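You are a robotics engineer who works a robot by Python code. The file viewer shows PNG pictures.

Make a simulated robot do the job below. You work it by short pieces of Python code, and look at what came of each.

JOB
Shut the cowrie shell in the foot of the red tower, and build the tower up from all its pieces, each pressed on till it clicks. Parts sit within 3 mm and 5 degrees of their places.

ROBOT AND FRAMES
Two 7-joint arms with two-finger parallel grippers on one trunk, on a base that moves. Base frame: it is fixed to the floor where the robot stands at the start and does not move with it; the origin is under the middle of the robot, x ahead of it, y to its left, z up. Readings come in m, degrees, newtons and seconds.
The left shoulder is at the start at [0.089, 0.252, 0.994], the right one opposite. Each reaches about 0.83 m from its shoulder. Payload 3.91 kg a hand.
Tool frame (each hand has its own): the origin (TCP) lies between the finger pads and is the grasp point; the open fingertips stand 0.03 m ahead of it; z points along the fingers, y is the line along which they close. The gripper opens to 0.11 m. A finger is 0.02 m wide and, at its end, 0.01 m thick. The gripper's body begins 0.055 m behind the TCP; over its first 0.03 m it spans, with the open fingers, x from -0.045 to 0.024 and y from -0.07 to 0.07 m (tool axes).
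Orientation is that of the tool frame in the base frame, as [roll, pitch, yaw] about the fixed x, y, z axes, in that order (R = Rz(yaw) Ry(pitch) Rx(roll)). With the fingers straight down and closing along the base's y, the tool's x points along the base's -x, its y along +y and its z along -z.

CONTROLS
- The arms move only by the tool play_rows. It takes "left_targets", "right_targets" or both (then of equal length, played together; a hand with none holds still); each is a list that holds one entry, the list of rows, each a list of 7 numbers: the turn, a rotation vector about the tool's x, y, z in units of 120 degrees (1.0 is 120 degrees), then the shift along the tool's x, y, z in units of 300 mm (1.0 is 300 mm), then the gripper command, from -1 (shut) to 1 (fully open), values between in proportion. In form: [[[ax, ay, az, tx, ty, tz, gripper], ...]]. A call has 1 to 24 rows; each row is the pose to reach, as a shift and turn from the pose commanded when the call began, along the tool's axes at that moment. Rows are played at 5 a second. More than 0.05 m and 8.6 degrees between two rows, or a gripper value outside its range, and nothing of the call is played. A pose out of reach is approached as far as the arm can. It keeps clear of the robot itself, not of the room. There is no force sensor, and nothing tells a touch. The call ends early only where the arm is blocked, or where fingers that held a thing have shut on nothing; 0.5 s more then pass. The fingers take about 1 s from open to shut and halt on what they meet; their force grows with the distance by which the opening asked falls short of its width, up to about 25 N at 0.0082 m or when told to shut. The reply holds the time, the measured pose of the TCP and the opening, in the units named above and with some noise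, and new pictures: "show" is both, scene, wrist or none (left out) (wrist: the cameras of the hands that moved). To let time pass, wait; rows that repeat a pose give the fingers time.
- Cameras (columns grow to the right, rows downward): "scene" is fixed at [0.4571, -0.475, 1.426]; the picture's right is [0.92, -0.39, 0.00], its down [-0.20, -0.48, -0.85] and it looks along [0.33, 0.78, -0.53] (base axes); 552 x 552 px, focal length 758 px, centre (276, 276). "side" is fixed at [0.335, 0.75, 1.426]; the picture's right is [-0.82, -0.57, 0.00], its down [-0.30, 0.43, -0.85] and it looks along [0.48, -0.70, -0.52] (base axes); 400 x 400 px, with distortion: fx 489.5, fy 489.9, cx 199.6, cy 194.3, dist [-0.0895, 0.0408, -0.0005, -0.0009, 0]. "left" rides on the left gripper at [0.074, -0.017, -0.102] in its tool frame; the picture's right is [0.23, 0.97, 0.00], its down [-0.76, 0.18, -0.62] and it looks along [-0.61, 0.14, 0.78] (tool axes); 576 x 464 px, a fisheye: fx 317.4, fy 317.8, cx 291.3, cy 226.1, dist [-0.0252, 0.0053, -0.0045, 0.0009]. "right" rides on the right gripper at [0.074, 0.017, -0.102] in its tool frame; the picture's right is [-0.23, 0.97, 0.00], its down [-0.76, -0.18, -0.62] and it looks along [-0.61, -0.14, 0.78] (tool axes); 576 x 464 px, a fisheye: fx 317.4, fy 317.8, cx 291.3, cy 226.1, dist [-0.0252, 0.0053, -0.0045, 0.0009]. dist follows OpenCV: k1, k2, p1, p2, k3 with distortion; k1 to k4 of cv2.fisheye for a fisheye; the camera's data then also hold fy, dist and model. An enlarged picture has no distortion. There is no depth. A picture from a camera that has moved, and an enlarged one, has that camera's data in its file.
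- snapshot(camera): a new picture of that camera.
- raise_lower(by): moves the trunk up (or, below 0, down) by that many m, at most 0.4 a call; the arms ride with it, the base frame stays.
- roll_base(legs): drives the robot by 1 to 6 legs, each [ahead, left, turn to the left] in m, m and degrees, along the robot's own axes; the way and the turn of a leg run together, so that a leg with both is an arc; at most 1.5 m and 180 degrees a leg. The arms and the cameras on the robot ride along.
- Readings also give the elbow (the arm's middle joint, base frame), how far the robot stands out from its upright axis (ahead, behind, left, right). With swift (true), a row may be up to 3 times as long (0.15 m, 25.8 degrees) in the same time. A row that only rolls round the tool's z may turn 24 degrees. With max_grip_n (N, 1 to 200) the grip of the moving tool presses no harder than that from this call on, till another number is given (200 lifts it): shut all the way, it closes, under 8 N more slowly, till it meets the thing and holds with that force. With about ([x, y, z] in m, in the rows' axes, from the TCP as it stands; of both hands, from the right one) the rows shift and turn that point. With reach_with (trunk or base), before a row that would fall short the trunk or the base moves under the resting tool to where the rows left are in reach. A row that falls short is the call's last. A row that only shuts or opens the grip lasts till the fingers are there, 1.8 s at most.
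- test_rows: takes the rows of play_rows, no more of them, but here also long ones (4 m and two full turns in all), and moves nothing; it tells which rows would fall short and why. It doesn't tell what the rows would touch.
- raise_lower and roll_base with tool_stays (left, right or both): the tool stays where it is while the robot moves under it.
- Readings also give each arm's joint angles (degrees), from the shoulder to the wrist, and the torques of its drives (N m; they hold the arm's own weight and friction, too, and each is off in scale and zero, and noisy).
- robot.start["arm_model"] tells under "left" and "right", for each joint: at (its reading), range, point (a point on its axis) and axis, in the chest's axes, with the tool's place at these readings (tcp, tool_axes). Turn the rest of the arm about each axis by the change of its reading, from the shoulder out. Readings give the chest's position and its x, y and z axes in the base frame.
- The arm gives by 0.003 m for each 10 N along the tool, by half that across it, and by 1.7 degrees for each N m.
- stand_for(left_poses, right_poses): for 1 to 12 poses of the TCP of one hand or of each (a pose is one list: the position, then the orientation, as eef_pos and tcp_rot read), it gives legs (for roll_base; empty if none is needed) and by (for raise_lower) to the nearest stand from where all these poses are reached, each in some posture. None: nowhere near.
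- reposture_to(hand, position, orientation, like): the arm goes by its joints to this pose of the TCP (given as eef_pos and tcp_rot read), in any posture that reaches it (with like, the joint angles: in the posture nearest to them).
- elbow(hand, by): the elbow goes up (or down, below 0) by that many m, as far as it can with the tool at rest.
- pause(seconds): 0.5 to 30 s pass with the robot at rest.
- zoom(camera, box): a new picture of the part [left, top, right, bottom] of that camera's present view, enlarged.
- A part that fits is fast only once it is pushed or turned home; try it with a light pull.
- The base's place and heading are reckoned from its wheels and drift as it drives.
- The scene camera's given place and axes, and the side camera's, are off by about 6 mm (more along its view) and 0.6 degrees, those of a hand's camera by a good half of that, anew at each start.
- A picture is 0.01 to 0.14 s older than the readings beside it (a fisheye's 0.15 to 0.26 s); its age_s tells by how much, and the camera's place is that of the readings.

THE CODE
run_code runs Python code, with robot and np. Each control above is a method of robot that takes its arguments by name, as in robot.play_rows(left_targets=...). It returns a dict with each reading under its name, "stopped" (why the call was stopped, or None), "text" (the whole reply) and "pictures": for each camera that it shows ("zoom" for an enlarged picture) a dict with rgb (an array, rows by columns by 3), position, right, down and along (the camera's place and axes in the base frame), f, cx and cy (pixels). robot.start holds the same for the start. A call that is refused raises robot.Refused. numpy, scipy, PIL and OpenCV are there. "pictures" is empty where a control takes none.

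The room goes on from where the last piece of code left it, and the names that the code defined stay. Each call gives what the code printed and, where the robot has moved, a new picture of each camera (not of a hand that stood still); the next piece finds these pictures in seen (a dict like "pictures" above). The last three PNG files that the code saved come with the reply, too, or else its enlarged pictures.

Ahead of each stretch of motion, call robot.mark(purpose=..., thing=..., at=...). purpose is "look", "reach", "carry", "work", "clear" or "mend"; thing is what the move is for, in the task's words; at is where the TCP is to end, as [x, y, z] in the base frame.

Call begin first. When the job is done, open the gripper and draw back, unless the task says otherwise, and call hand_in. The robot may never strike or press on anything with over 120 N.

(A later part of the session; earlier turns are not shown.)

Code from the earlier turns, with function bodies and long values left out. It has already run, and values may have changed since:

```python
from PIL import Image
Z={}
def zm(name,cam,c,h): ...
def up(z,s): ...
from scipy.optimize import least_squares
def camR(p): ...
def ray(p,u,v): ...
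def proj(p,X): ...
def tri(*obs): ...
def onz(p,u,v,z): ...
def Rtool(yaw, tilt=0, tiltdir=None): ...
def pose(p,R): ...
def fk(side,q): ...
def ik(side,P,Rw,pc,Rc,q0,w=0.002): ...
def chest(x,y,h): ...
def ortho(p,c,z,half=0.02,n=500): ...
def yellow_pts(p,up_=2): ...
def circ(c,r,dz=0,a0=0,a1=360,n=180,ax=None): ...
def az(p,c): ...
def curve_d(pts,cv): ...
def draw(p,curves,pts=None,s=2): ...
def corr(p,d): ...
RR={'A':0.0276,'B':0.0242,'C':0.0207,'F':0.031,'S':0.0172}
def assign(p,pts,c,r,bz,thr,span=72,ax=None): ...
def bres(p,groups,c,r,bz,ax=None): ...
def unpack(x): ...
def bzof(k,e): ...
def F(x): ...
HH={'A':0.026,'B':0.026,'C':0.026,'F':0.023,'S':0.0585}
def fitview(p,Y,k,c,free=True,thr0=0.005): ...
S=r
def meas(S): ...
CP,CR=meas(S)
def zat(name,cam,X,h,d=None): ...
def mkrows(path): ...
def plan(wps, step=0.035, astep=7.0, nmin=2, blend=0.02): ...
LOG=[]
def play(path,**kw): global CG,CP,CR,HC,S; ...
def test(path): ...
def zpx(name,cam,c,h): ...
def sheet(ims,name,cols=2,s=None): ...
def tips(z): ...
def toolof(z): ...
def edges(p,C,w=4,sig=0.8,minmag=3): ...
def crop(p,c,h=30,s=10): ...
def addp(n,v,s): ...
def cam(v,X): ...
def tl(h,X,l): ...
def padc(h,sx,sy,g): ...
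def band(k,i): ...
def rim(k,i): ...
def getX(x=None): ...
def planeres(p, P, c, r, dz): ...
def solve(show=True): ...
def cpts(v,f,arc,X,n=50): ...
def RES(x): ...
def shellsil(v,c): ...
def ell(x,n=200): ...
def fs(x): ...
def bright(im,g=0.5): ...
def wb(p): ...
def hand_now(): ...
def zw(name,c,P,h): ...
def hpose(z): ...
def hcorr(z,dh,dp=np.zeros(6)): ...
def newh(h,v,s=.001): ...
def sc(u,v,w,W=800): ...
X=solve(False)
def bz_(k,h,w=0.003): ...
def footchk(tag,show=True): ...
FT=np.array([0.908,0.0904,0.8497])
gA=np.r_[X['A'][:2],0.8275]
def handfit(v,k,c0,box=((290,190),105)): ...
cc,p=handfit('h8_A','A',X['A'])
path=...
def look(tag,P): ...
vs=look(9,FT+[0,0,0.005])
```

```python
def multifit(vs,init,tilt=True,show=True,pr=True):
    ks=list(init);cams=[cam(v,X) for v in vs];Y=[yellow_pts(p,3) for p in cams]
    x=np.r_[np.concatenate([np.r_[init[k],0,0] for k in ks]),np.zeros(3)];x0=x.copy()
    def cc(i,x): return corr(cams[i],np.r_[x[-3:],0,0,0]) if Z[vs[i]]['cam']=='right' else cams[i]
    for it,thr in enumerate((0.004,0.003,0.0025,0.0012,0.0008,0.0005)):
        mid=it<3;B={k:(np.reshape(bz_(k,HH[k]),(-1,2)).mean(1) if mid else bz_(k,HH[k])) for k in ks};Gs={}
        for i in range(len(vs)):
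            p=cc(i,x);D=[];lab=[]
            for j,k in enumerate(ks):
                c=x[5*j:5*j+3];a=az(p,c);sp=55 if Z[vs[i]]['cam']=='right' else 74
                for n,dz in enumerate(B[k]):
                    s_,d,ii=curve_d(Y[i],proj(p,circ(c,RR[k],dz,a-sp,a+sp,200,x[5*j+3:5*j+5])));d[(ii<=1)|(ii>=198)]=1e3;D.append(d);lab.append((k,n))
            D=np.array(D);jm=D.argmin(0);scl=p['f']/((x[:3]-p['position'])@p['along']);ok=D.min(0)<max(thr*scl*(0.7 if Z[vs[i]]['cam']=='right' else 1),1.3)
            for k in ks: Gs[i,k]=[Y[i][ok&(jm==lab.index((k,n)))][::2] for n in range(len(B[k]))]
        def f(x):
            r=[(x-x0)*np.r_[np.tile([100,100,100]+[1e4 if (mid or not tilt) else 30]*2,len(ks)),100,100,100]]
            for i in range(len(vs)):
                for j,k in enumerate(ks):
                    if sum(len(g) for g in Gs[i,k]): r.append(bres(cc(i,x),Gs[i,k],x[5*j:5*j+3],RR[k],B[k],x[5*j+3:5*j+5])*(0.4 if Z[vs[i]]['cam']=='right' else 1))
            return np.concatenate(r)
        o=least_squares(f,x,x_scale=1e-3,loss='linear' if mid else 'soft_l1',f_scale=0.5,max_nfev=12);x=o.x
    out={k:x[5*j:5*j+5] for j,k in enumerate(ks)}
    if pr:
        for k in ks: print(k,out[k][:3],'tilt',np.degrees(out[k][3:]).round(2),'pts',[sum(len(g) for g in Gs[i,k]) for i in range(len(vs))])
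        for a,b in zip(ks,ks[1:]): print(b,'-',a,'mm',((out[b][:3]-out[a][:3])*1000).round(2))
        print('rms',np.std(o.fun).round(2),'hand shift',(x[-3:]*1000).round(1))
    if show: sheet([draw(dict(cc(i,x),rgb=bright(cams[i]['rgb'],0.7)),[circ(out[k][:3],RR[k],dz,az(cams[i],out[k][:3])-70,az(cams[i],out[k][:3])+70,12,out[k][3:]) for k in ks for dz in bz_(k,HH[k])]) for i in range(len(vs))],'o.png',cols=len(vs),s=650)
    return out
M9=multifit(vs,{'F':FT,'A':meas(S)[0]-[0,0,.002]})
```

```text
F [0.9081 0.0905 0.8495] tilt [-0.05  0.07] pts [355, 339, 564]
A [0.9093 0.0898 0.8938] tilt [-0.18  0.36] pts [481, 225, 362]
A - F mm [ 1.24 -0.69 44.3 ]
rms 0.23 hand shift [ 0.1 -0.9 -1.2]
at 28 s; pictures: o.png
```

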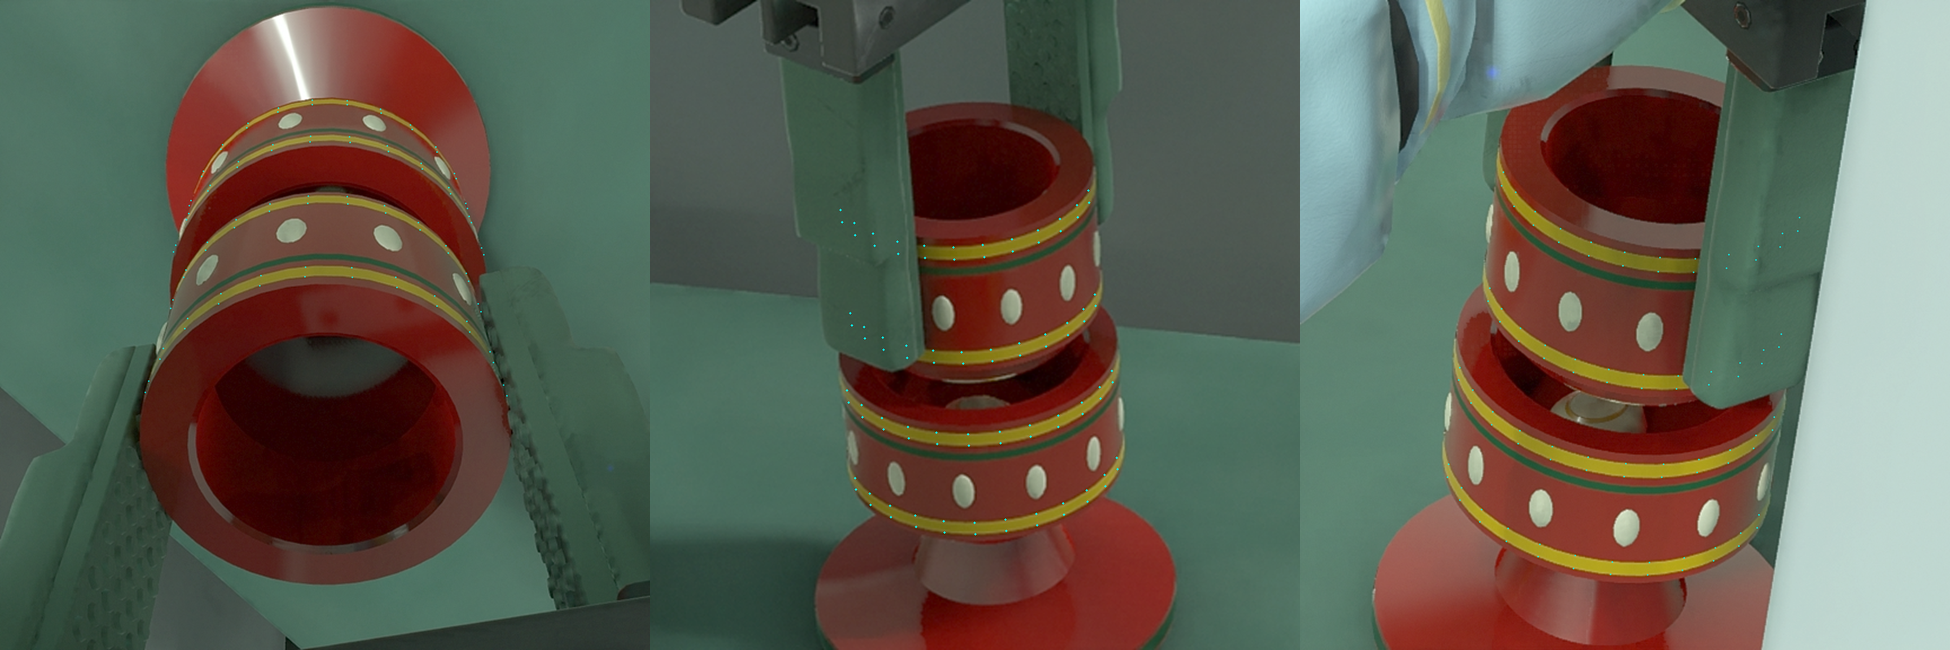

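```python
p0=CP.copy()
play(plan([(p0+[-.0007,.0006,-.003],CR,0),(p0+[-.0007,.0006,-.0115],CR,0)],step=0.004,blend=0.001))
vs=look(10,FT+[0,0,0.005])
M10=multifit(vs,{'F':FT,'A':FT+[0,0,.0345]})
```

```text
t 29.0 cmd [0.9068 0.0901 0.886 ] err mm [-0.7  1.3  0.6] rot err [-0.   0.  -0.1] grip 0.0544 
  q [135.6, 66.5, -89.4, 70.3, -89.6, 100.3, -146.5] tq [14.16, -3.84, 8.48, -0.5, -0.01, 0.0, 0.18] elbow n,t 0.561 -0.31 chest [0.2167, 0.3385, 1.0064]
F [0.9072 0.0913 0.8495] tilt [-0.04  0.08] pts [388, 338, 557]
A [0.9071 0.0917 0.8849] tilt [-0.13  0.32] pts [499, 225, 358]
A - F mm [-0.11  0.34 35.43]
rms 0.22 hand shift [0.4 0.3 0.4]
at 29 s; pictures: scene, right, side, o.png
```

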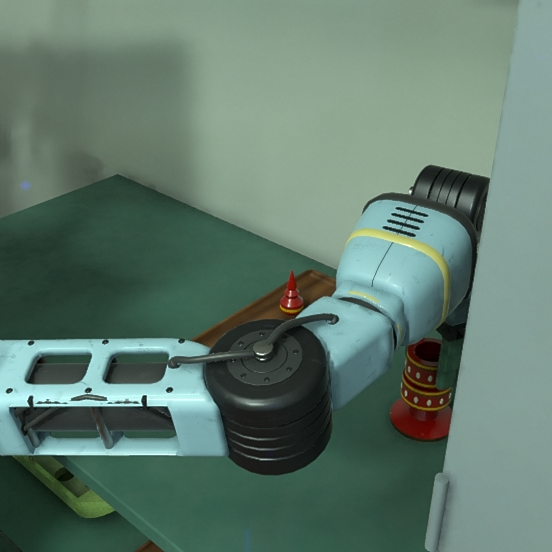

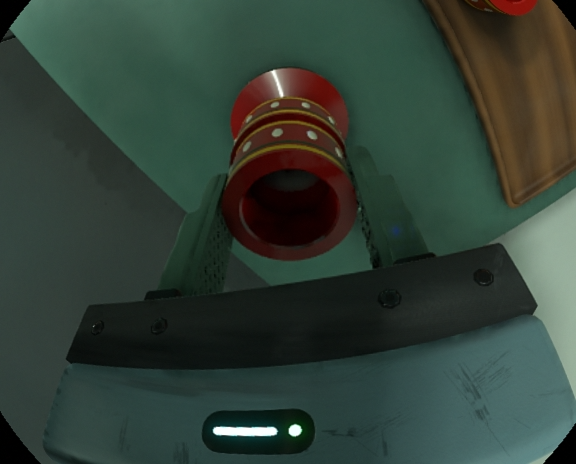

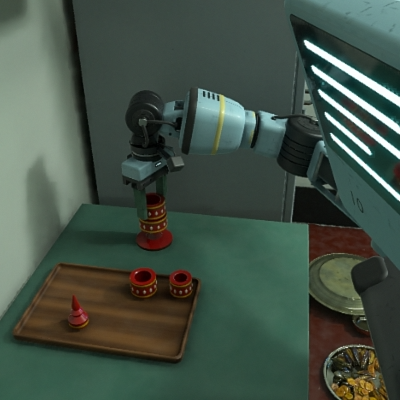

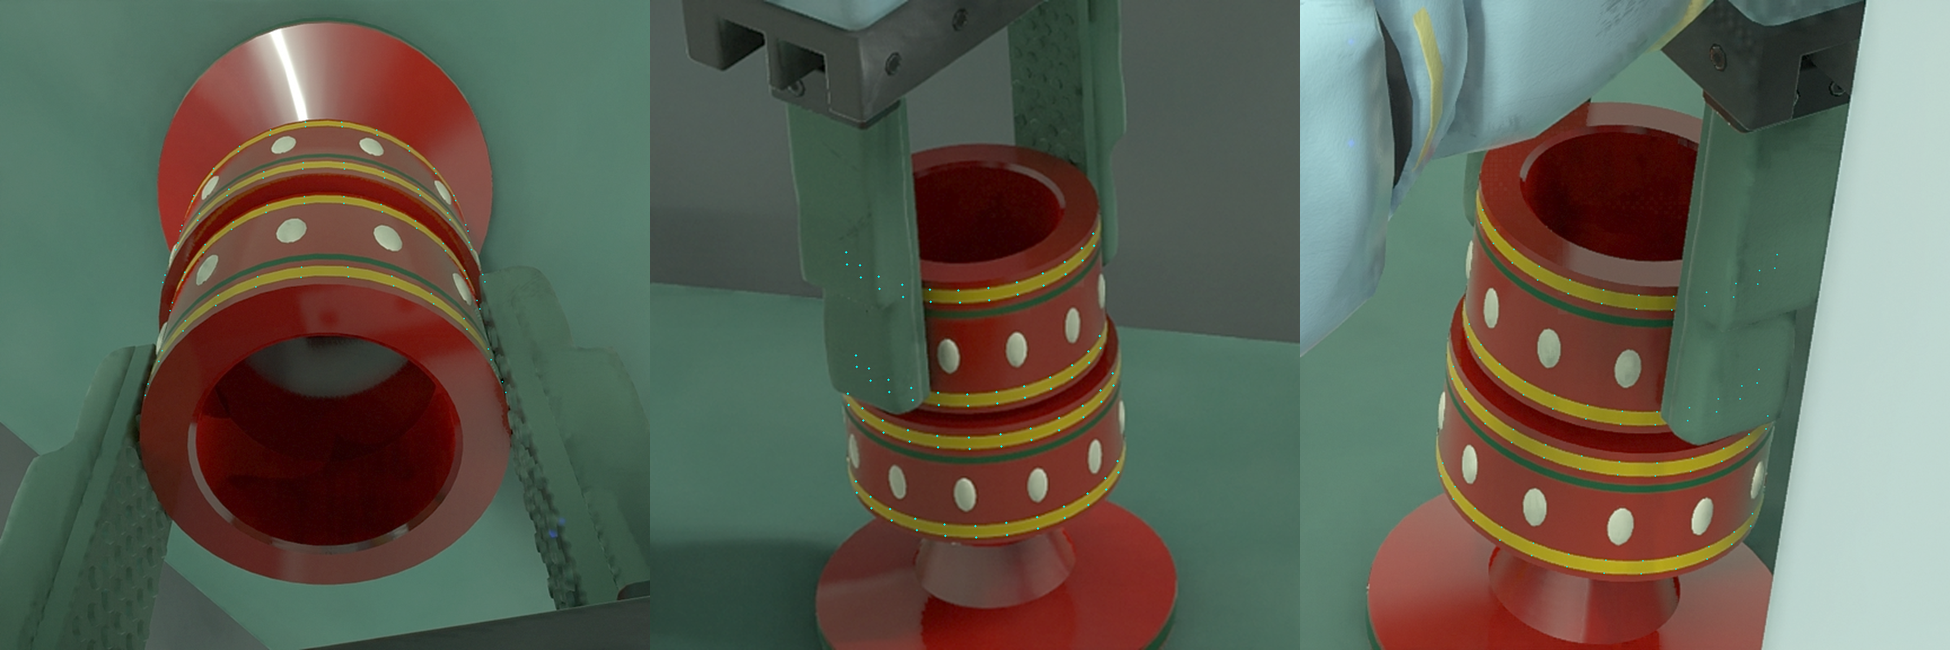

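```python
def force(S,tq0):
    q=np.array(S['right_joint angles']);Rc=np.array(S['chest axes']).T;p0_=fk('right',q)[0]
    J=np.stack([Rc@(fk('right',q+0.1*np.eye(7)[i])[0]-p0_)/np.radians(0.1) for i in range(7)],1)
    return np.linalg.lstsq(J.T,np.array(tq0)-np.array(S['right_joint torques']),rcond=None)[0].round(1)
tq0=(np.array(LOG[-2][2]['right_joint torques'])+np.array(LOG[-1][2]['right_joint torques']))/2
robot.mark(purpose='work',thing='widest piece of the red tower',at=(CP-[0,0,.002]).tolist())
play(plan([(CP+[0,0,-.008],CR,0)],step=0.003))
print('force on hand',force(S,tq0));print(S['text'][-300:])
vs=look(11,FT+[0,0,0.005])
M11=multifit(vs,{'F':M10['F'][:3],'A':M10['F'][:3]+[0,0,.034]})
```

```text
t 29.9 cmd [0.9068 0.0901 0.878 ] err mm [-0.2  1.5  7.1] rot err [-0.2 -0.4 -0.2] grip 0.0544 
  q [135.2, 66.7, -89.2, 70.6, -89.9, 99.7, -146.3] tq [7.68, -4.18, 5.09, 0.86, 0.93, 0.0, 0.24] elbow n,t 0.56 -0.31 chest [0.2152, 0.3372, 1.0068]
force on hand [ 3.  -1.9 13.9]
bout the tool's z of: [310.0, -20.0]
trunk travel left (down, up): [-0.253, 0.261]
robot x, y, heading: [0.1522, 0.3043, 29.6]
stands out: [0.598, 0.321, 0.564, 0.618]
chest position: [0.2152, 0.3372, 1.0068]
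chest axes: [[0.7037, 0.4002, -0.5871], [-0.4947, 0.8691, -0.0005], [0.51, 0.2908, 0.8095]]
F [0.9069 0.0916 0.8495] tilt [-0.11  0.05] pts [420, 336, 544]
A [0.9069 0.0916 0.8827] tilt [-0.12  0.06] pts [508, 224, 359]
A - F mm [ 0.01  0.07 33.19]
rms 0.23 hand shift [-0.3  0.3  0.3]
at 30 s; pictures: scene, side, o.png
```

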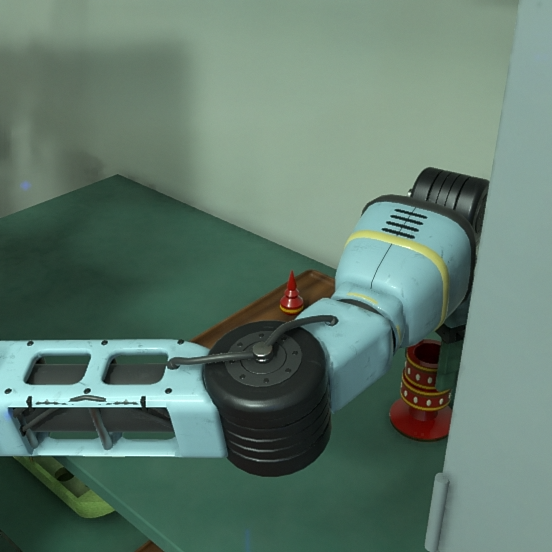

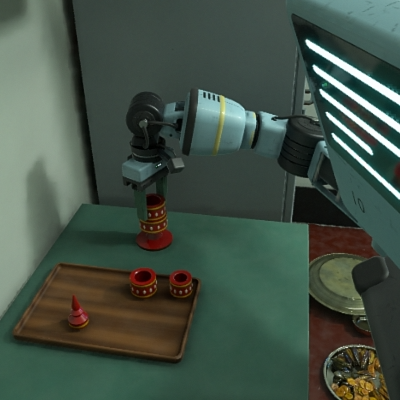

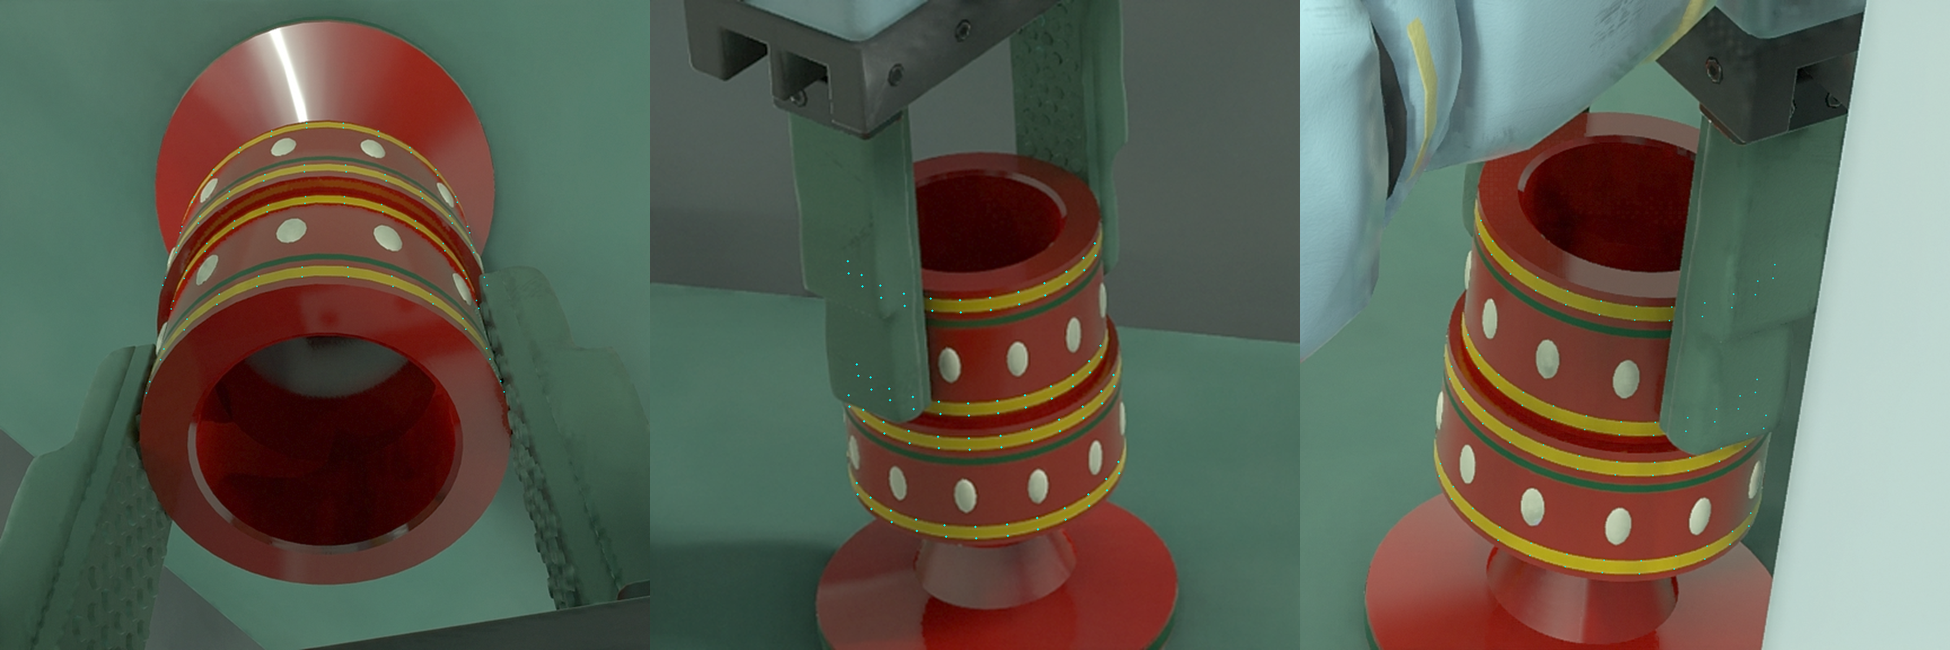

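```python
print(S['text'])
play(plan([(CP+[0,0,.0105],CR,0)],step=0.005))
print('force on hand',force(S,tq0))
vs=look(12,FT+[0,0,0.005])
M12=multifit(vs,{'F':M11['F'][:3]+[0,0,.0015],'A':M11['A'][:3]+[0,0,.003]})
```

```text
clock: 29.9
left_eef_pos: [0.381, 0.7861, 1.0433]
left_tcp_rot: [179.9, 0.1, -150.3]
left_grip_width: 0.11
left_joint angles: [18.3, 133.1, 38.2, 107.8, 132.7, -89.0, 38.7]
left_joint torques: [10.0, 6.23, 5.46, -3.72, -0.05, 0.13, 0.01]
left_elbow: [0.0735, 0.8143, 1.2158]
right_eef_pos: [0.9066, 0.0916, 0.8851]
right_tcp_rot: [-179.8, 0.4, 179.8]
right_grip_width: 0.0544
right_joint angles: [135.2, 66.7, -89.2, 70.6, -89.9, 99.7, -146.3]
right_joint torques: [7.68, -4.18, 5.09, 0.86, 0.93, 0.0, 0.24]
right_elbow: [0.6382, -0.0513, 1.0209]
right joints allow a turn about the tool's z of: [310.0, -20.0]
trunk travel left (down, up): [-0.253, 0.261]
robot x, y, heading: [0.1522, 0.3043, 29.6]
stands out: [0.598, 0.321, 0.564, 0.618]
chest position: [0.2152, 0.3372, 1.0068]
chest axes: [[0.7037, 0.4002, -0.5871], [-0.4947, 0.8691, -0.0005], [0.51, 0.2908, 0.8095]]
t 30.8 cmd [0.9068 0.0901 0.8885] err mm [ 0.3  1.6 -1.7] rot err [ 0.1  0.1 -0.1] grip 0.0544 
  q [135.4, 66.6, -89.0, 70.2, -89.7, 100.4, -146.5] tq [14.62, -4.2, 9.61, -0.57, -0.1, 0.16, 0.18] elbow n,t 0.56 -0.309 chest [0.2158, 0.3385, 1.0072]
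force on hand [-1.   0.4 -0.7]
F [0.9071 0.0915 0.8502] tilt [-0.1   0.37] pts [422, 337, 547]
A [0.9073 0.0916 0.8834] tilt [-0.13  0.35] pts [518, 223, 358]
A - F mm [ 0.19  0.05 33.2 ]
rms 0.24 hand shift [ 0.  -0.2 -1.9]
at 31 s; pictures: scene, side, o.png
```

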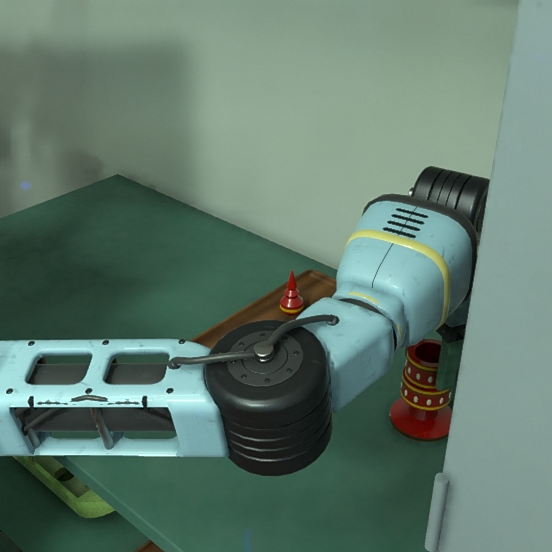

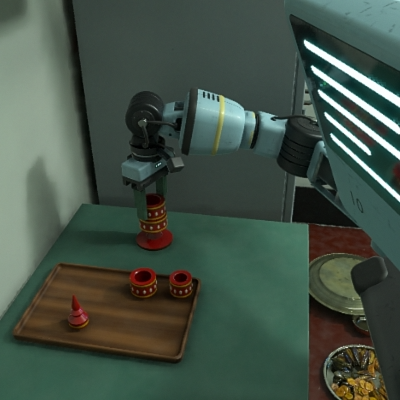

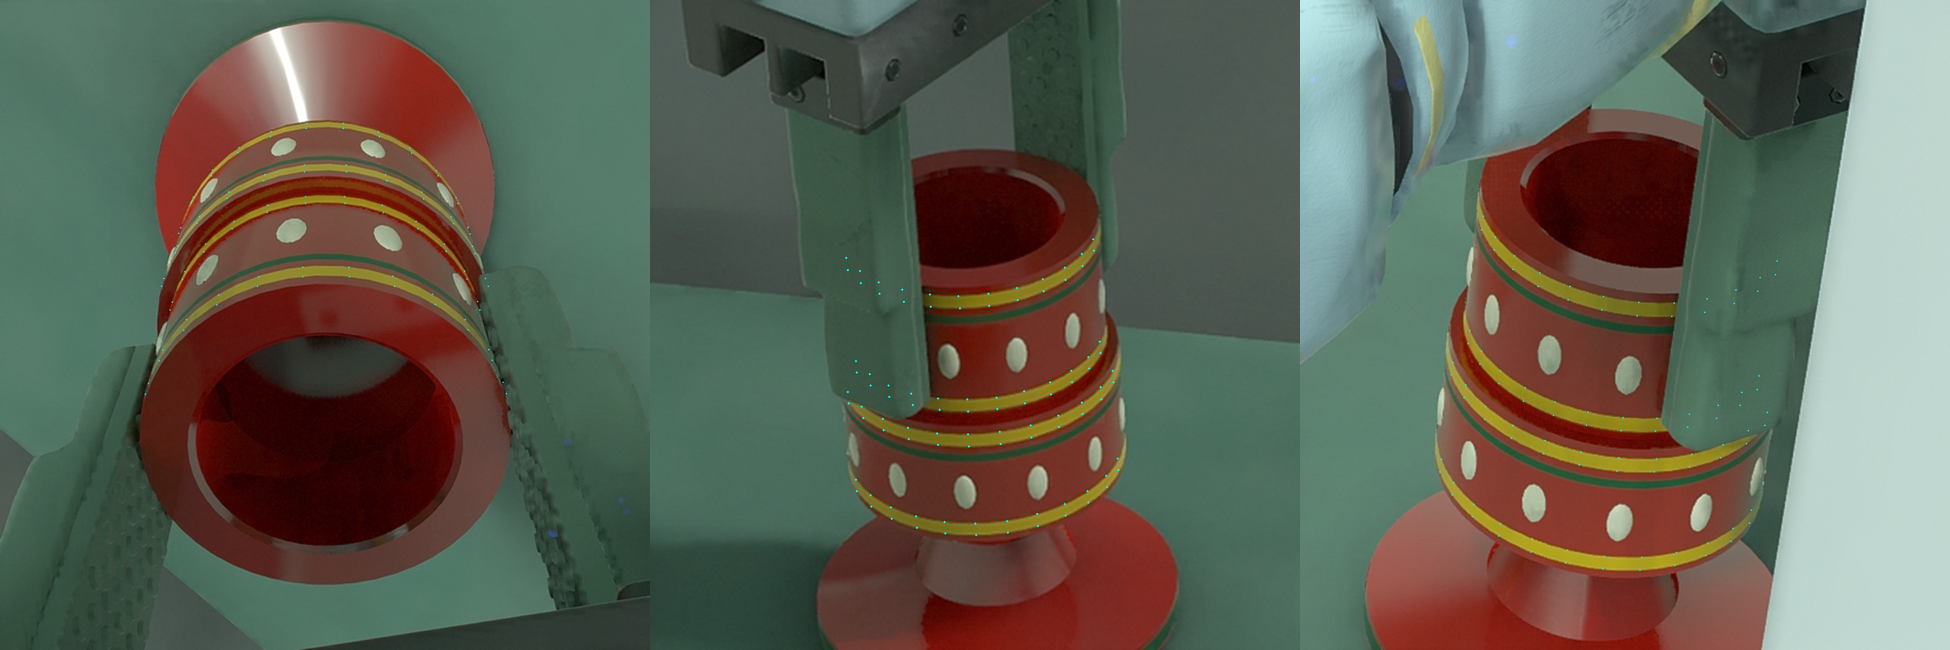

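```python
play(plan([(CP+[0,0,-.004],CR,0)],step=0.004))
robot.mark(purpose='clear',thing='widest piece of the red tower',at=(CP+[0,0,.05]).tolist())
play([(CP,CR,0.07)])
gB=np.r_[X['B'][:2],0.8275]
robot.mark(purpose='reach',thing='middle piece of the red tower',at=gB.tolist())
path=plan([(CP+[0,0,0.055],CR,0.07),([0.865,0.158,0.935],Rtool(-6),0.066),(gB+[0,0,0.058],Rtool(-12),0.066),(gB,Rtool(-12),0.066)],step=0.03,blend=0.018)
print(len(path));play(path)
cc,p=handfit('h13_B','B',X['B'])
Image.fromarray(draw(p,[circ(cc,RR['B']-w,0,n=40) for w in(.0004,.0073)],s=1)).save('o.png')
```

```text
t 31.4 cmd [0.9068 0.0901 0.8845] err mm [0.3 1.6 0.9] rot err [ 0.1 -0.  -0.1] grip 0.0544 
  q [135.2, 66.6, -89.0, 70.3, -89.7, 100.2, -146.5] tq [13.86, -3.59, 8.99, 0.33, -0.16, -0.14, 0.27] elbow n,t 0.561 -0.313 chest [0.2156, 0.3384, 1.0073]
t 32.0 cmd [0.9068 0.0901 0.8845] err mm [ 0.5 -0.  -1. ] rot err [-0.   0.  -0.1] grip 0.0704 
  q [135.1, 66.7, -89.0, 70.4, -89.8, 100.0, -146.4] tq [13.78, -4.37, 9.1, -0.57, -0.05, 0.1, 0.13] elbow n,t 0.558 -0.307 chest [0.2157, 0.3385, 1.0073]
14
t 35.2 cmd [0.816  0.2365 0.8275] err mm [-0.6  1.3 -0.7] rot err [ 0.15 -0.24  0.2 ] grip 0.0671 
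  q [131.5, 61.8, -92.9, 96.1, -87.5, 91.3, -104.3] tq [14.86, -2.73, 10.11, -1.16, -0.14, -0.04, 0.16] elbow n,t 0.584 -0.292 chest [0.2167, 0.3372, 1.0029]
hand: B [0.8148 0.2363 0.8258] in tool mm [ 0.5 -1.7  0.5] 1.18 [305, 328, 254, 248]
at 35 s; pictures: scene, right, side, o.png
```

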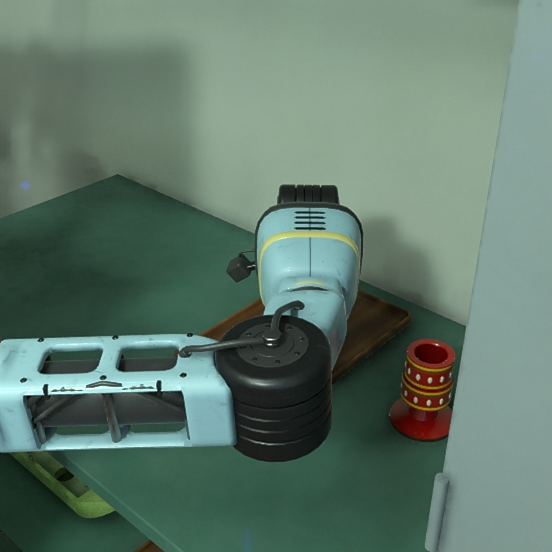

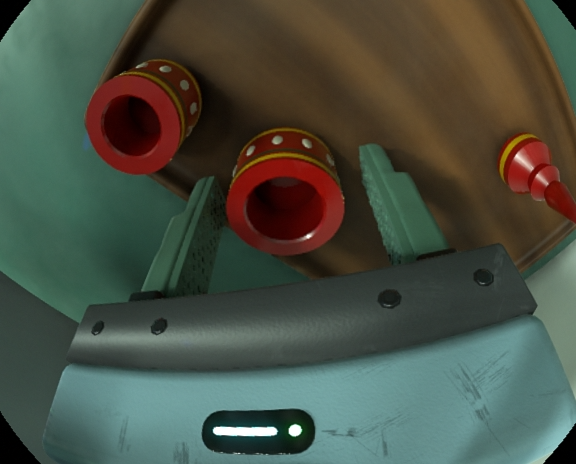

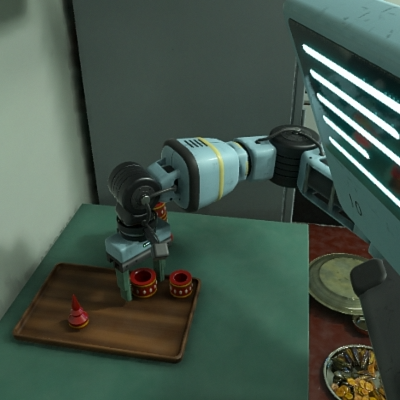

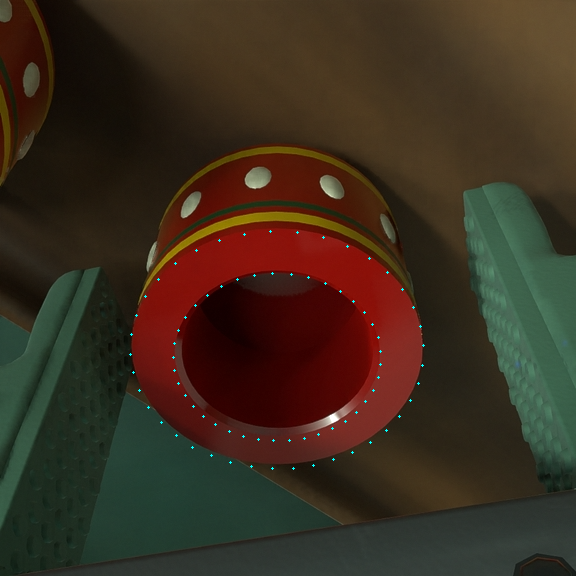

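```python
zw('sc_13','scene',FT+[0,0,.01],50);p=cam('sc_13',X);T=fitview(p,yellow_pts(p,3),'A',M11['A'][:3],free=False,thr0=0.003)[0];print('tower top',T)
play([(CP,CR,0.0)])
if 0.044<S['right_grip_width']<0.050:
    hv=np.r_[T[:2]-[.001,.001],0.931]
    robot.mark(purpose='carry',thing='middle piece of the red tower',at=(hv-[0,0,.013]).tolist())
    path=plan([(gB+[0,0,0.06],Rtool(-12),0),([0.842,0.195,0.95],Rtool(-8),0),(hv+[0,0,0.024],Rtool(0),0),(hv,Rtool(0),0)],step=0.028,blend=0.018)
    print(len(path));play(path)
    vs=look(14,T);M14=multifit(vs,{'F':T-[0,0,.0332],'A':T,'B':meas(S)[0]-[0,0,.002]})
```

```text
tower top [0.907  0.0914 0.8827]
t 36.2 cmd [0.816  0.2365 0.8275] err mm [-0.5  1.4 -0.9] rot err [ 0.15 -0.24  0.2 ] grip 0.047 
  q [131.4, 61.8, -92.9, 96.1, -87.5, 91.3, -104.2] tq [14.63, -2.09, 9.72, -0.38, -0.02, 0.07, 0.18] elbow n,t 0.586 -0.292 chest [0.2167, 0.3372, 1.0029]
14
t 39.5 cmd [0.906  0.0904 0.931 ] err mm [-0.3  1.5  1.6] rot err [-0.1  0.  -0.3] grip 0.047 
  q [142.2, 64.6, -90.8, 67.2, -89.0, 105.4, -147.5] tq [14.61, -5.82, 9.11, 0.23, 0.02, 0.03, 0.21] elbow n,t 0.568 -0.303 chest [0.2166, 0.3385, 1.0068]
F [0.9069 0.0913 0.8495] tilt [-0.2   0.13] pts [208, 340, 336]
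A [0.9069 0.0913 0.8827] tilt [-0.08  0.1 ] pts [316, 315, 526]
B [0.9071 0.091  0.9315] tilt [-0.36  0.26] pts [430, 193, 310]
A - F mm [ 0.04  0.03 33.22]
B - A mm [ 0.23 -0.29 48.81]
rms 0.22 hand shift [ 1.  -0.5 -0.5]
at 39 s; pictures: scene, right, side, o.png
```

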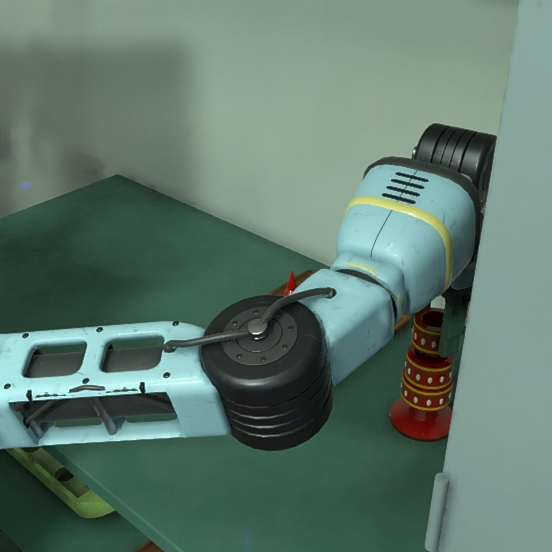

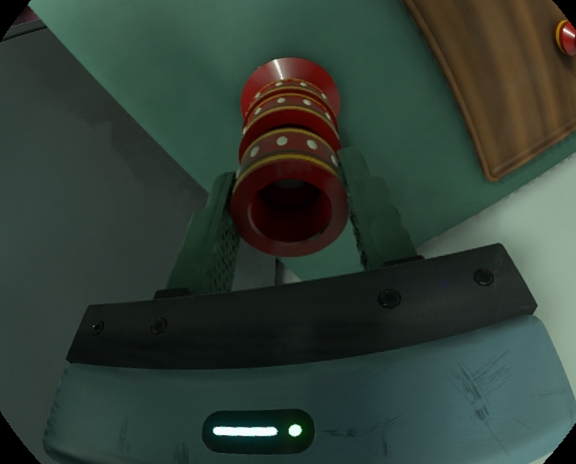

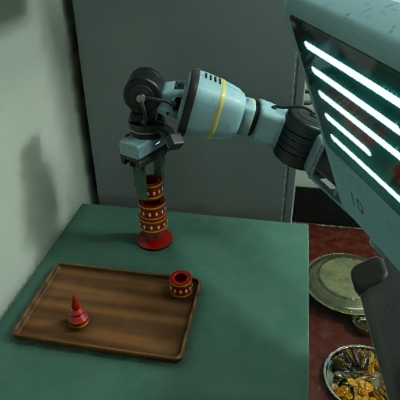

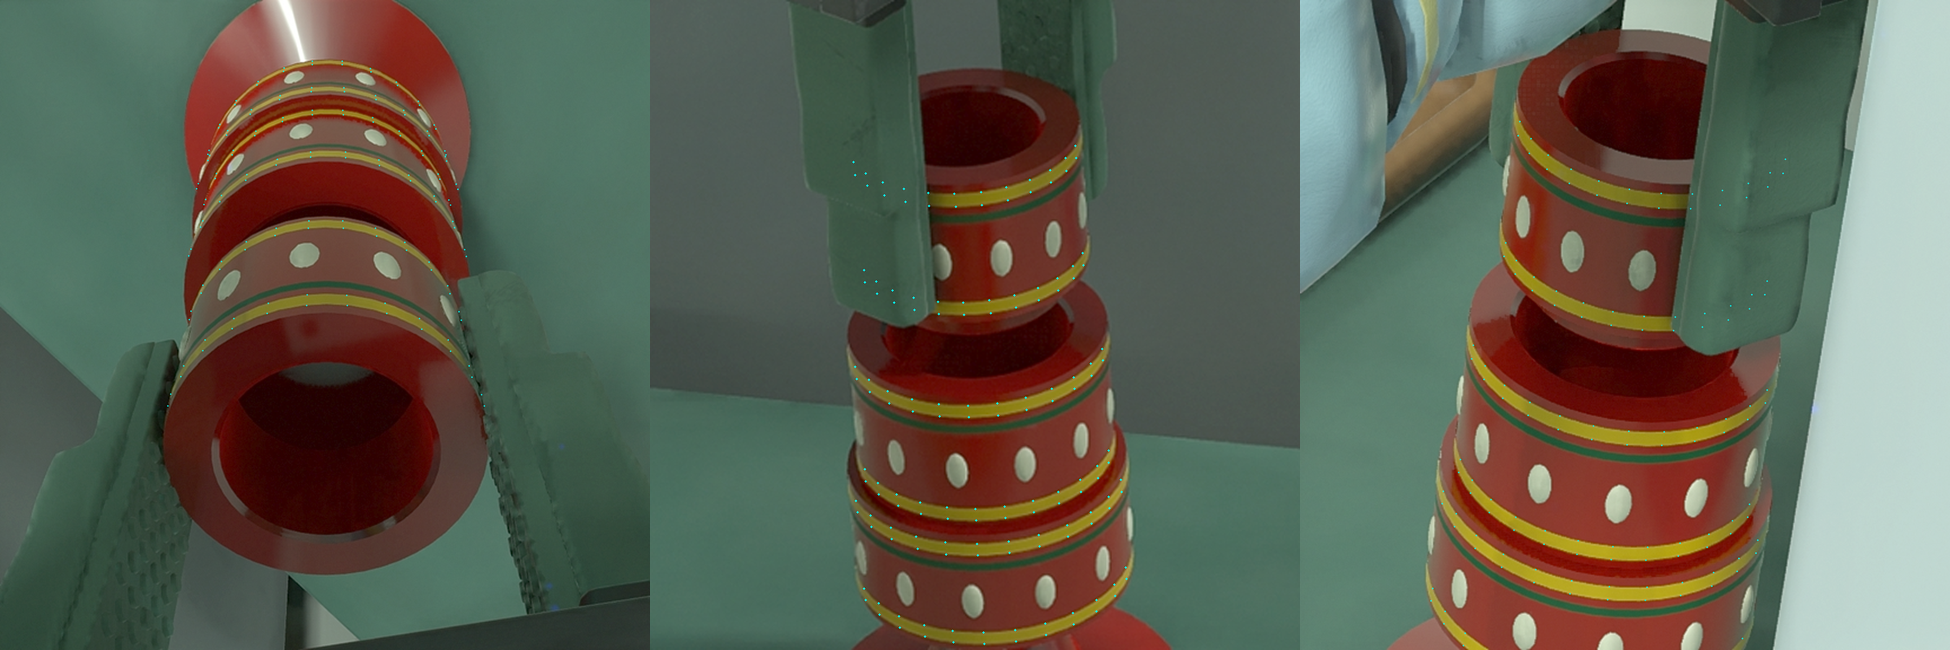

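```python
tq0=np.array(S['right_joint torques'])
play(plan([(CP+[.0003,0,-.0145],CR,0)],step=0.005))
vs=look(15,T);M15=multifit(vs,{'F':M14['F'][:3],'A':M14['A'][:3],'B':M14['A'][:3]+[0,0,.035]})
```

```text
t 40.4 cmd [0.9063 0.0904 0.9165] err mm [0.4 1.5 1.3] rot err [-0.  -0.1 -0.3] grip 0.047 
  q [140.5, 65.3, -90.8, 68.4, -89.0, 103.6, -147.0] tq [13.11, -4.64, 8.54, 0.04, -0.02, 0.02, 0.3] elbow n,t 0.564 -0.304 chest [0.2165, 0.3386, 1.0069]
F [0.9069 0.0913 0.8495] tilt [-0.21  0.05] pts [266, 339, 335]
A [0.9069 0.0914 0.8827] tilt [-0.07  0.12] pts [298, 316, 522]
B [0.9074 0.0912 0.9181] tilt [-0.58  0.01] pts [457, 192, 303]
A - F mm [-0.02  0.04 33.22]
B - A mm [ 0.53 -0.16 35.39]
rms 0.27 hand shift [ 1.  -0.9 -0.7]
at 40 s; pictures: scene, right, side, o.png
```

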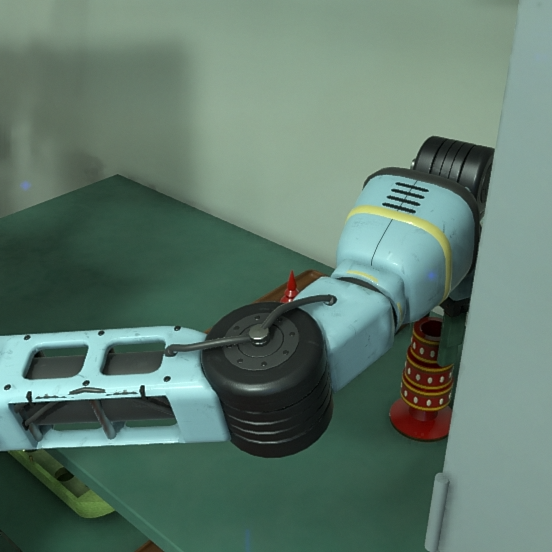

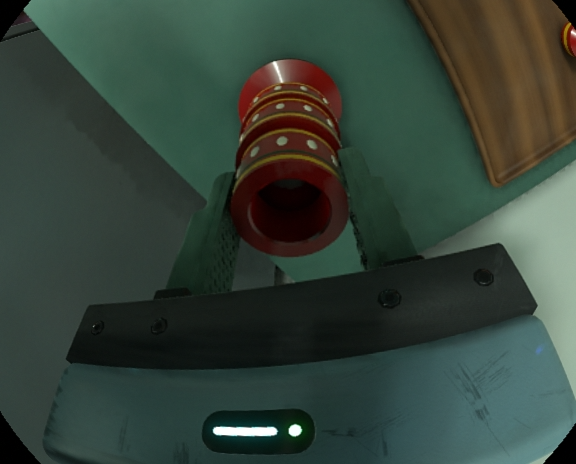

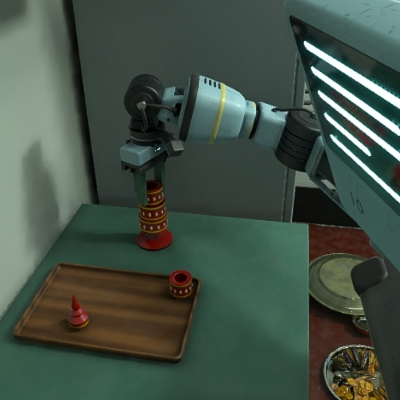

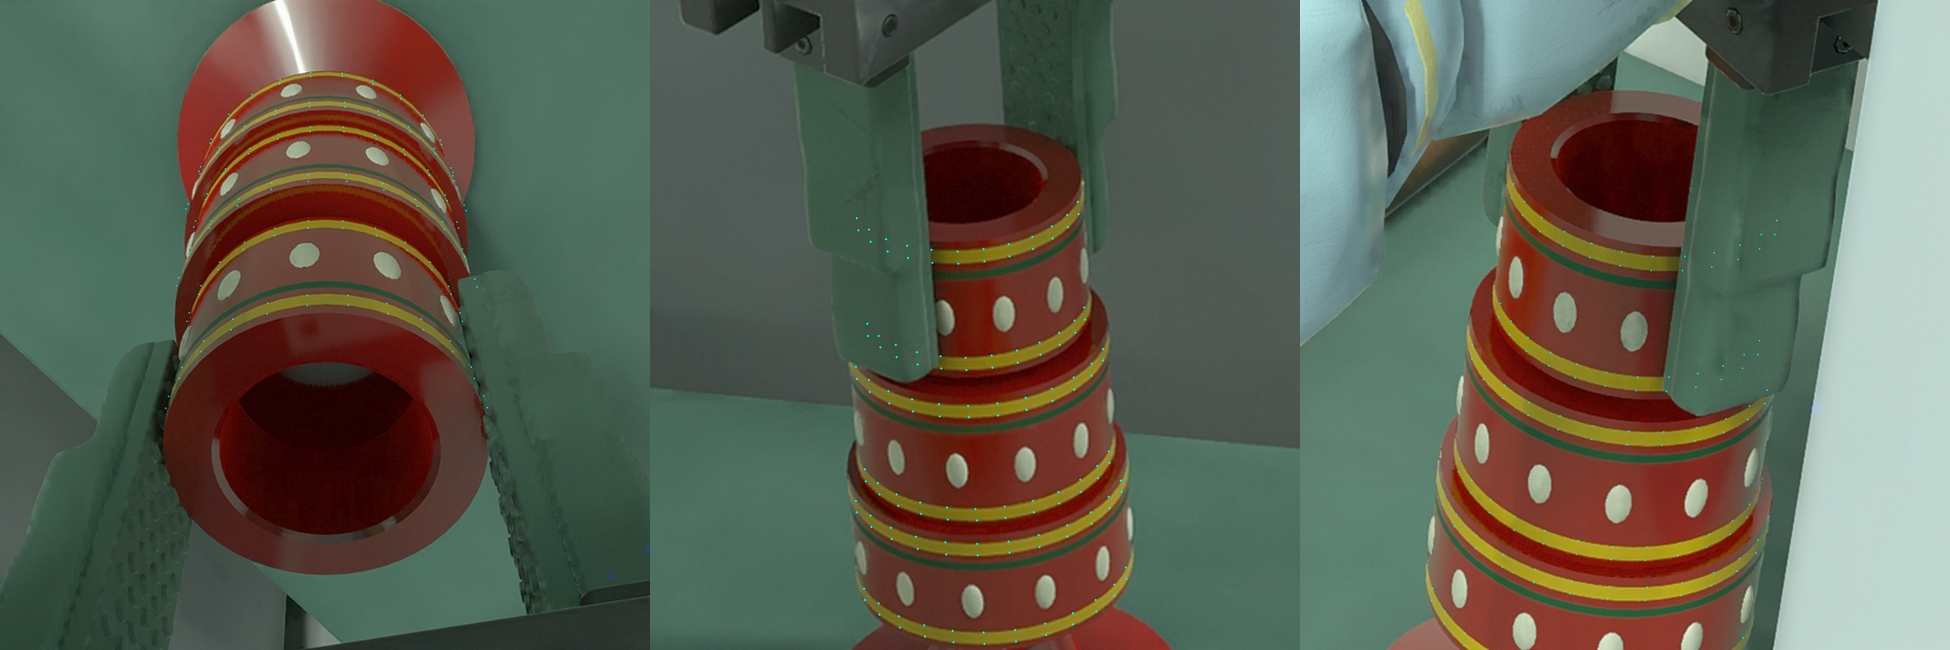

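```python
robot.mark(purpose='work',thing='middle piece of the red tower',at=(CP-[0,0,.002]).tolist())
play(plan([(CP+[0,0,-.0085],CR,0)],step=0.003));print('force',force(S,tq0))
vs=look(16,T);M16=multifit(vs,{'F':M15['F'][:3],'A':M15['A'][:3],'B':M15['A'][:3]+[0,0,.034]})
if M16['B'][2]-M16['A'][2]<0.0336:
    play(plan([(CP+[0,0,.012],CR,0)],step=0.005));print('force',force(S,tq0))
    vs=look(17,T);M17=multifit(vs,{k:v[:3]+[0,0,.0012] for k,v in M16.items()})
```

```text
t 41.5 cmd [0.9063 0.0904 0.908 ] err mm [-1.5  0.6  7.9] rot err [-0.  -0.5 -0.1] grip 0.0474 
  q [140.1, 65.6, -90.6, 68.9, -89.2, 103.0, -146.9] tq [7.18, -4.71, 3.91, 0.74, 0.6, 0.02, 0.18] elbow n,t 0.56 -0.306 chest [0.2164, 0.3388, 1.0052]
force [ 2.1 -0.6 16.3]
F [0.9066 0.0913 0.8494] tilt [-0.2   0.04] pts [284, 339, 334]
A [0.9066 0.0914 0.8826] tilt [-0.13 -0.01] pts [370, 312, 508]
B [0.9066 0.0914 0.9159] tilt [-0.17 -0.13] pts [433, 190, 305]
A - F mm [-0.01  0.08 33.19]
B - A mm [-0.01  0.04 33.25]
rms 0.23 hand shift [1.  0.3 0.8]
t 42.9 cmd [0.9063 0.0904 0.92  ] err mm [-0.7  1.1  0.5] rot err [-0.1 -0.1 -0.2] grip 0.0471 
  q [140.4, 65.3, -90.4, 68.4, -89.2, 103.9, -147.0] tq [15.36, -6.04, 9.43, -0.6, -0.07, 0.1, 0.11] elbow n,t 0.563 -0.305 chest [0.2165, 0.338, 1.0061]
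force [-1.9  0.4 -1.3]
F [0.9067 0.0911 0.8522] tilt [-0.23  0.4 ] pts [292, 340, 361]
A [0.907  0.0912 0.8854] tilt [-0.16  0.39] pts [387, 311, 504]
B [0.9072 0.0913 0.9186] tilt [-0.2   0.35] pts [455, 191, 303]
A - F mm [ 0.22  0.08 33.2 ]
B - A mm [ 0.27  0.07 33.24]
rms 0.25 hand shift [ 0.8 -0.3 -1.4]
at 43 s; pictures: scene, side, o.png
```

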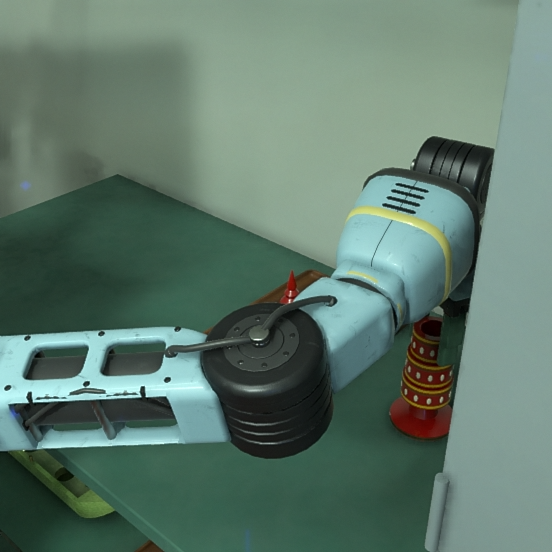

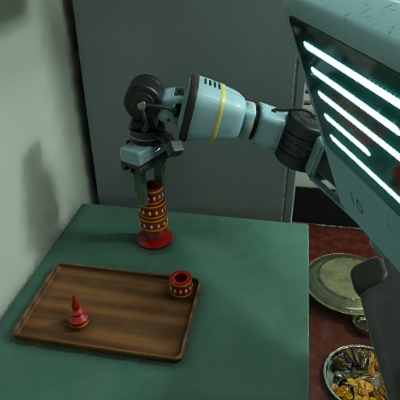

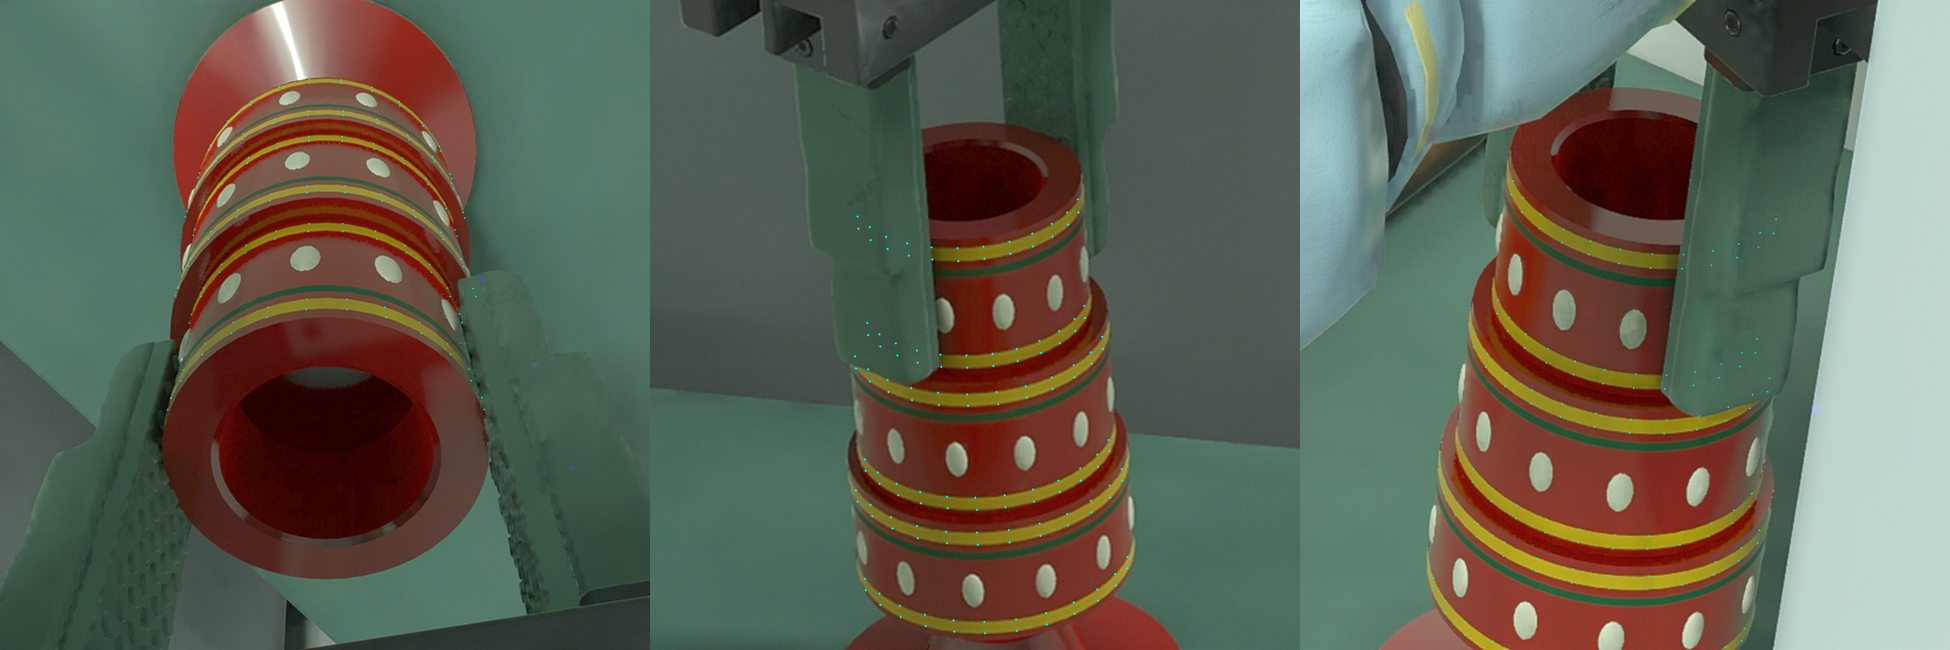

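```python
rimP,e=tri((cam('sc_C',X),305,465),(cam('h0_ABC',X),38,135));print('tray rim',rimP,e)
play(plan([(CP+[0,0,-.005],CR,0)],step=0.004))
robot.mark(purpose='clear',thing='middle piece of the red tower',at=(CP+[0,0,.05]).tolist())
play([(CP,CR,0.062)])
gC=np.r_[X['C'][:2]-[0,.0006],max(0.830,rimP[2]+0.036)]
robot.mark(purpose='reach',thing='smallest piece of the red tower',at=gC.tolist())
path=plan([(CP+[0,0,0.052],CR,0.062),([0.85,0.132,0.962],Rtool(0),0.058),(gC+[0,0,0.056],Rtool(0),0.058),(gC,Rtool(0),0.058)],step=0.03,blend=0.018)
print(len(path));test(path);play(path)
cc,p=handfit('h18_C','C',X['C'])
Image.fromarray(draw(p,[circ(cc,RR['C']-w,0,n=40) for w in(.0004,.0073)],s=1)).save('o.png')
```

```text
tray rim [0.7435 0.1599 0.7932] [0.0007, 0.0007]
t 43.6 cmd [0.9063 0.0904 0.915 ] err mm [-0.9 -1.1  1.9] rot err [-0.  -0.3 -0.2] grip 0.0471 
  q [139.9, 65.6, -90.4, 68.6, -89.3, 103.3, -147.1] tq [12.27, -4.74, 8.11, -0.01, 0.08, -0.08, 0.21] elbow n,t 0.562 -0.303 chest [0.2172, 0.3378, 1.0068]
t 44.3 cmd [0.9063 0.0904 0.915 ] err mm [ 0.6 -0.6 -2. ] rot err [ 0.1  0.2 -0.1] grip 0.062 
  q [139.7, 65.5, -90.4, 68.3, -88.9, 103.4, -147.2] tq [14.81, -5.63, 8.88, -0.42, -0.12, 0.26, 0.08] elbow n,t 0.564 -0.304 chest [0.2175, 0.3368, 1.0059]
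15
every row is in reach
t 47.9 cmd [0.7556 0.2001 0.83  ] err mm [-0.5  2.1 -0.4] rot err [-0.1 -0.2 -0. ] grip 0.059 
  q [131.2, 72.2, -91.4, 112.4, -87.3, 92.6, -110.0] tq [11.87, -3.4, 9.66, -0.43, -0.07, 0.11, 0.17] elbow n,t 0.535 -0.324 chest [0.2176, 0.3368, 1.0054]
hand: C [0.7563 0.2018 0.8259] in tool mm [-1.2 -0.2  3.7] 0.82 [237, 280, 234, 222]
at 48 s; pictures: scene, right, side, o.png
```

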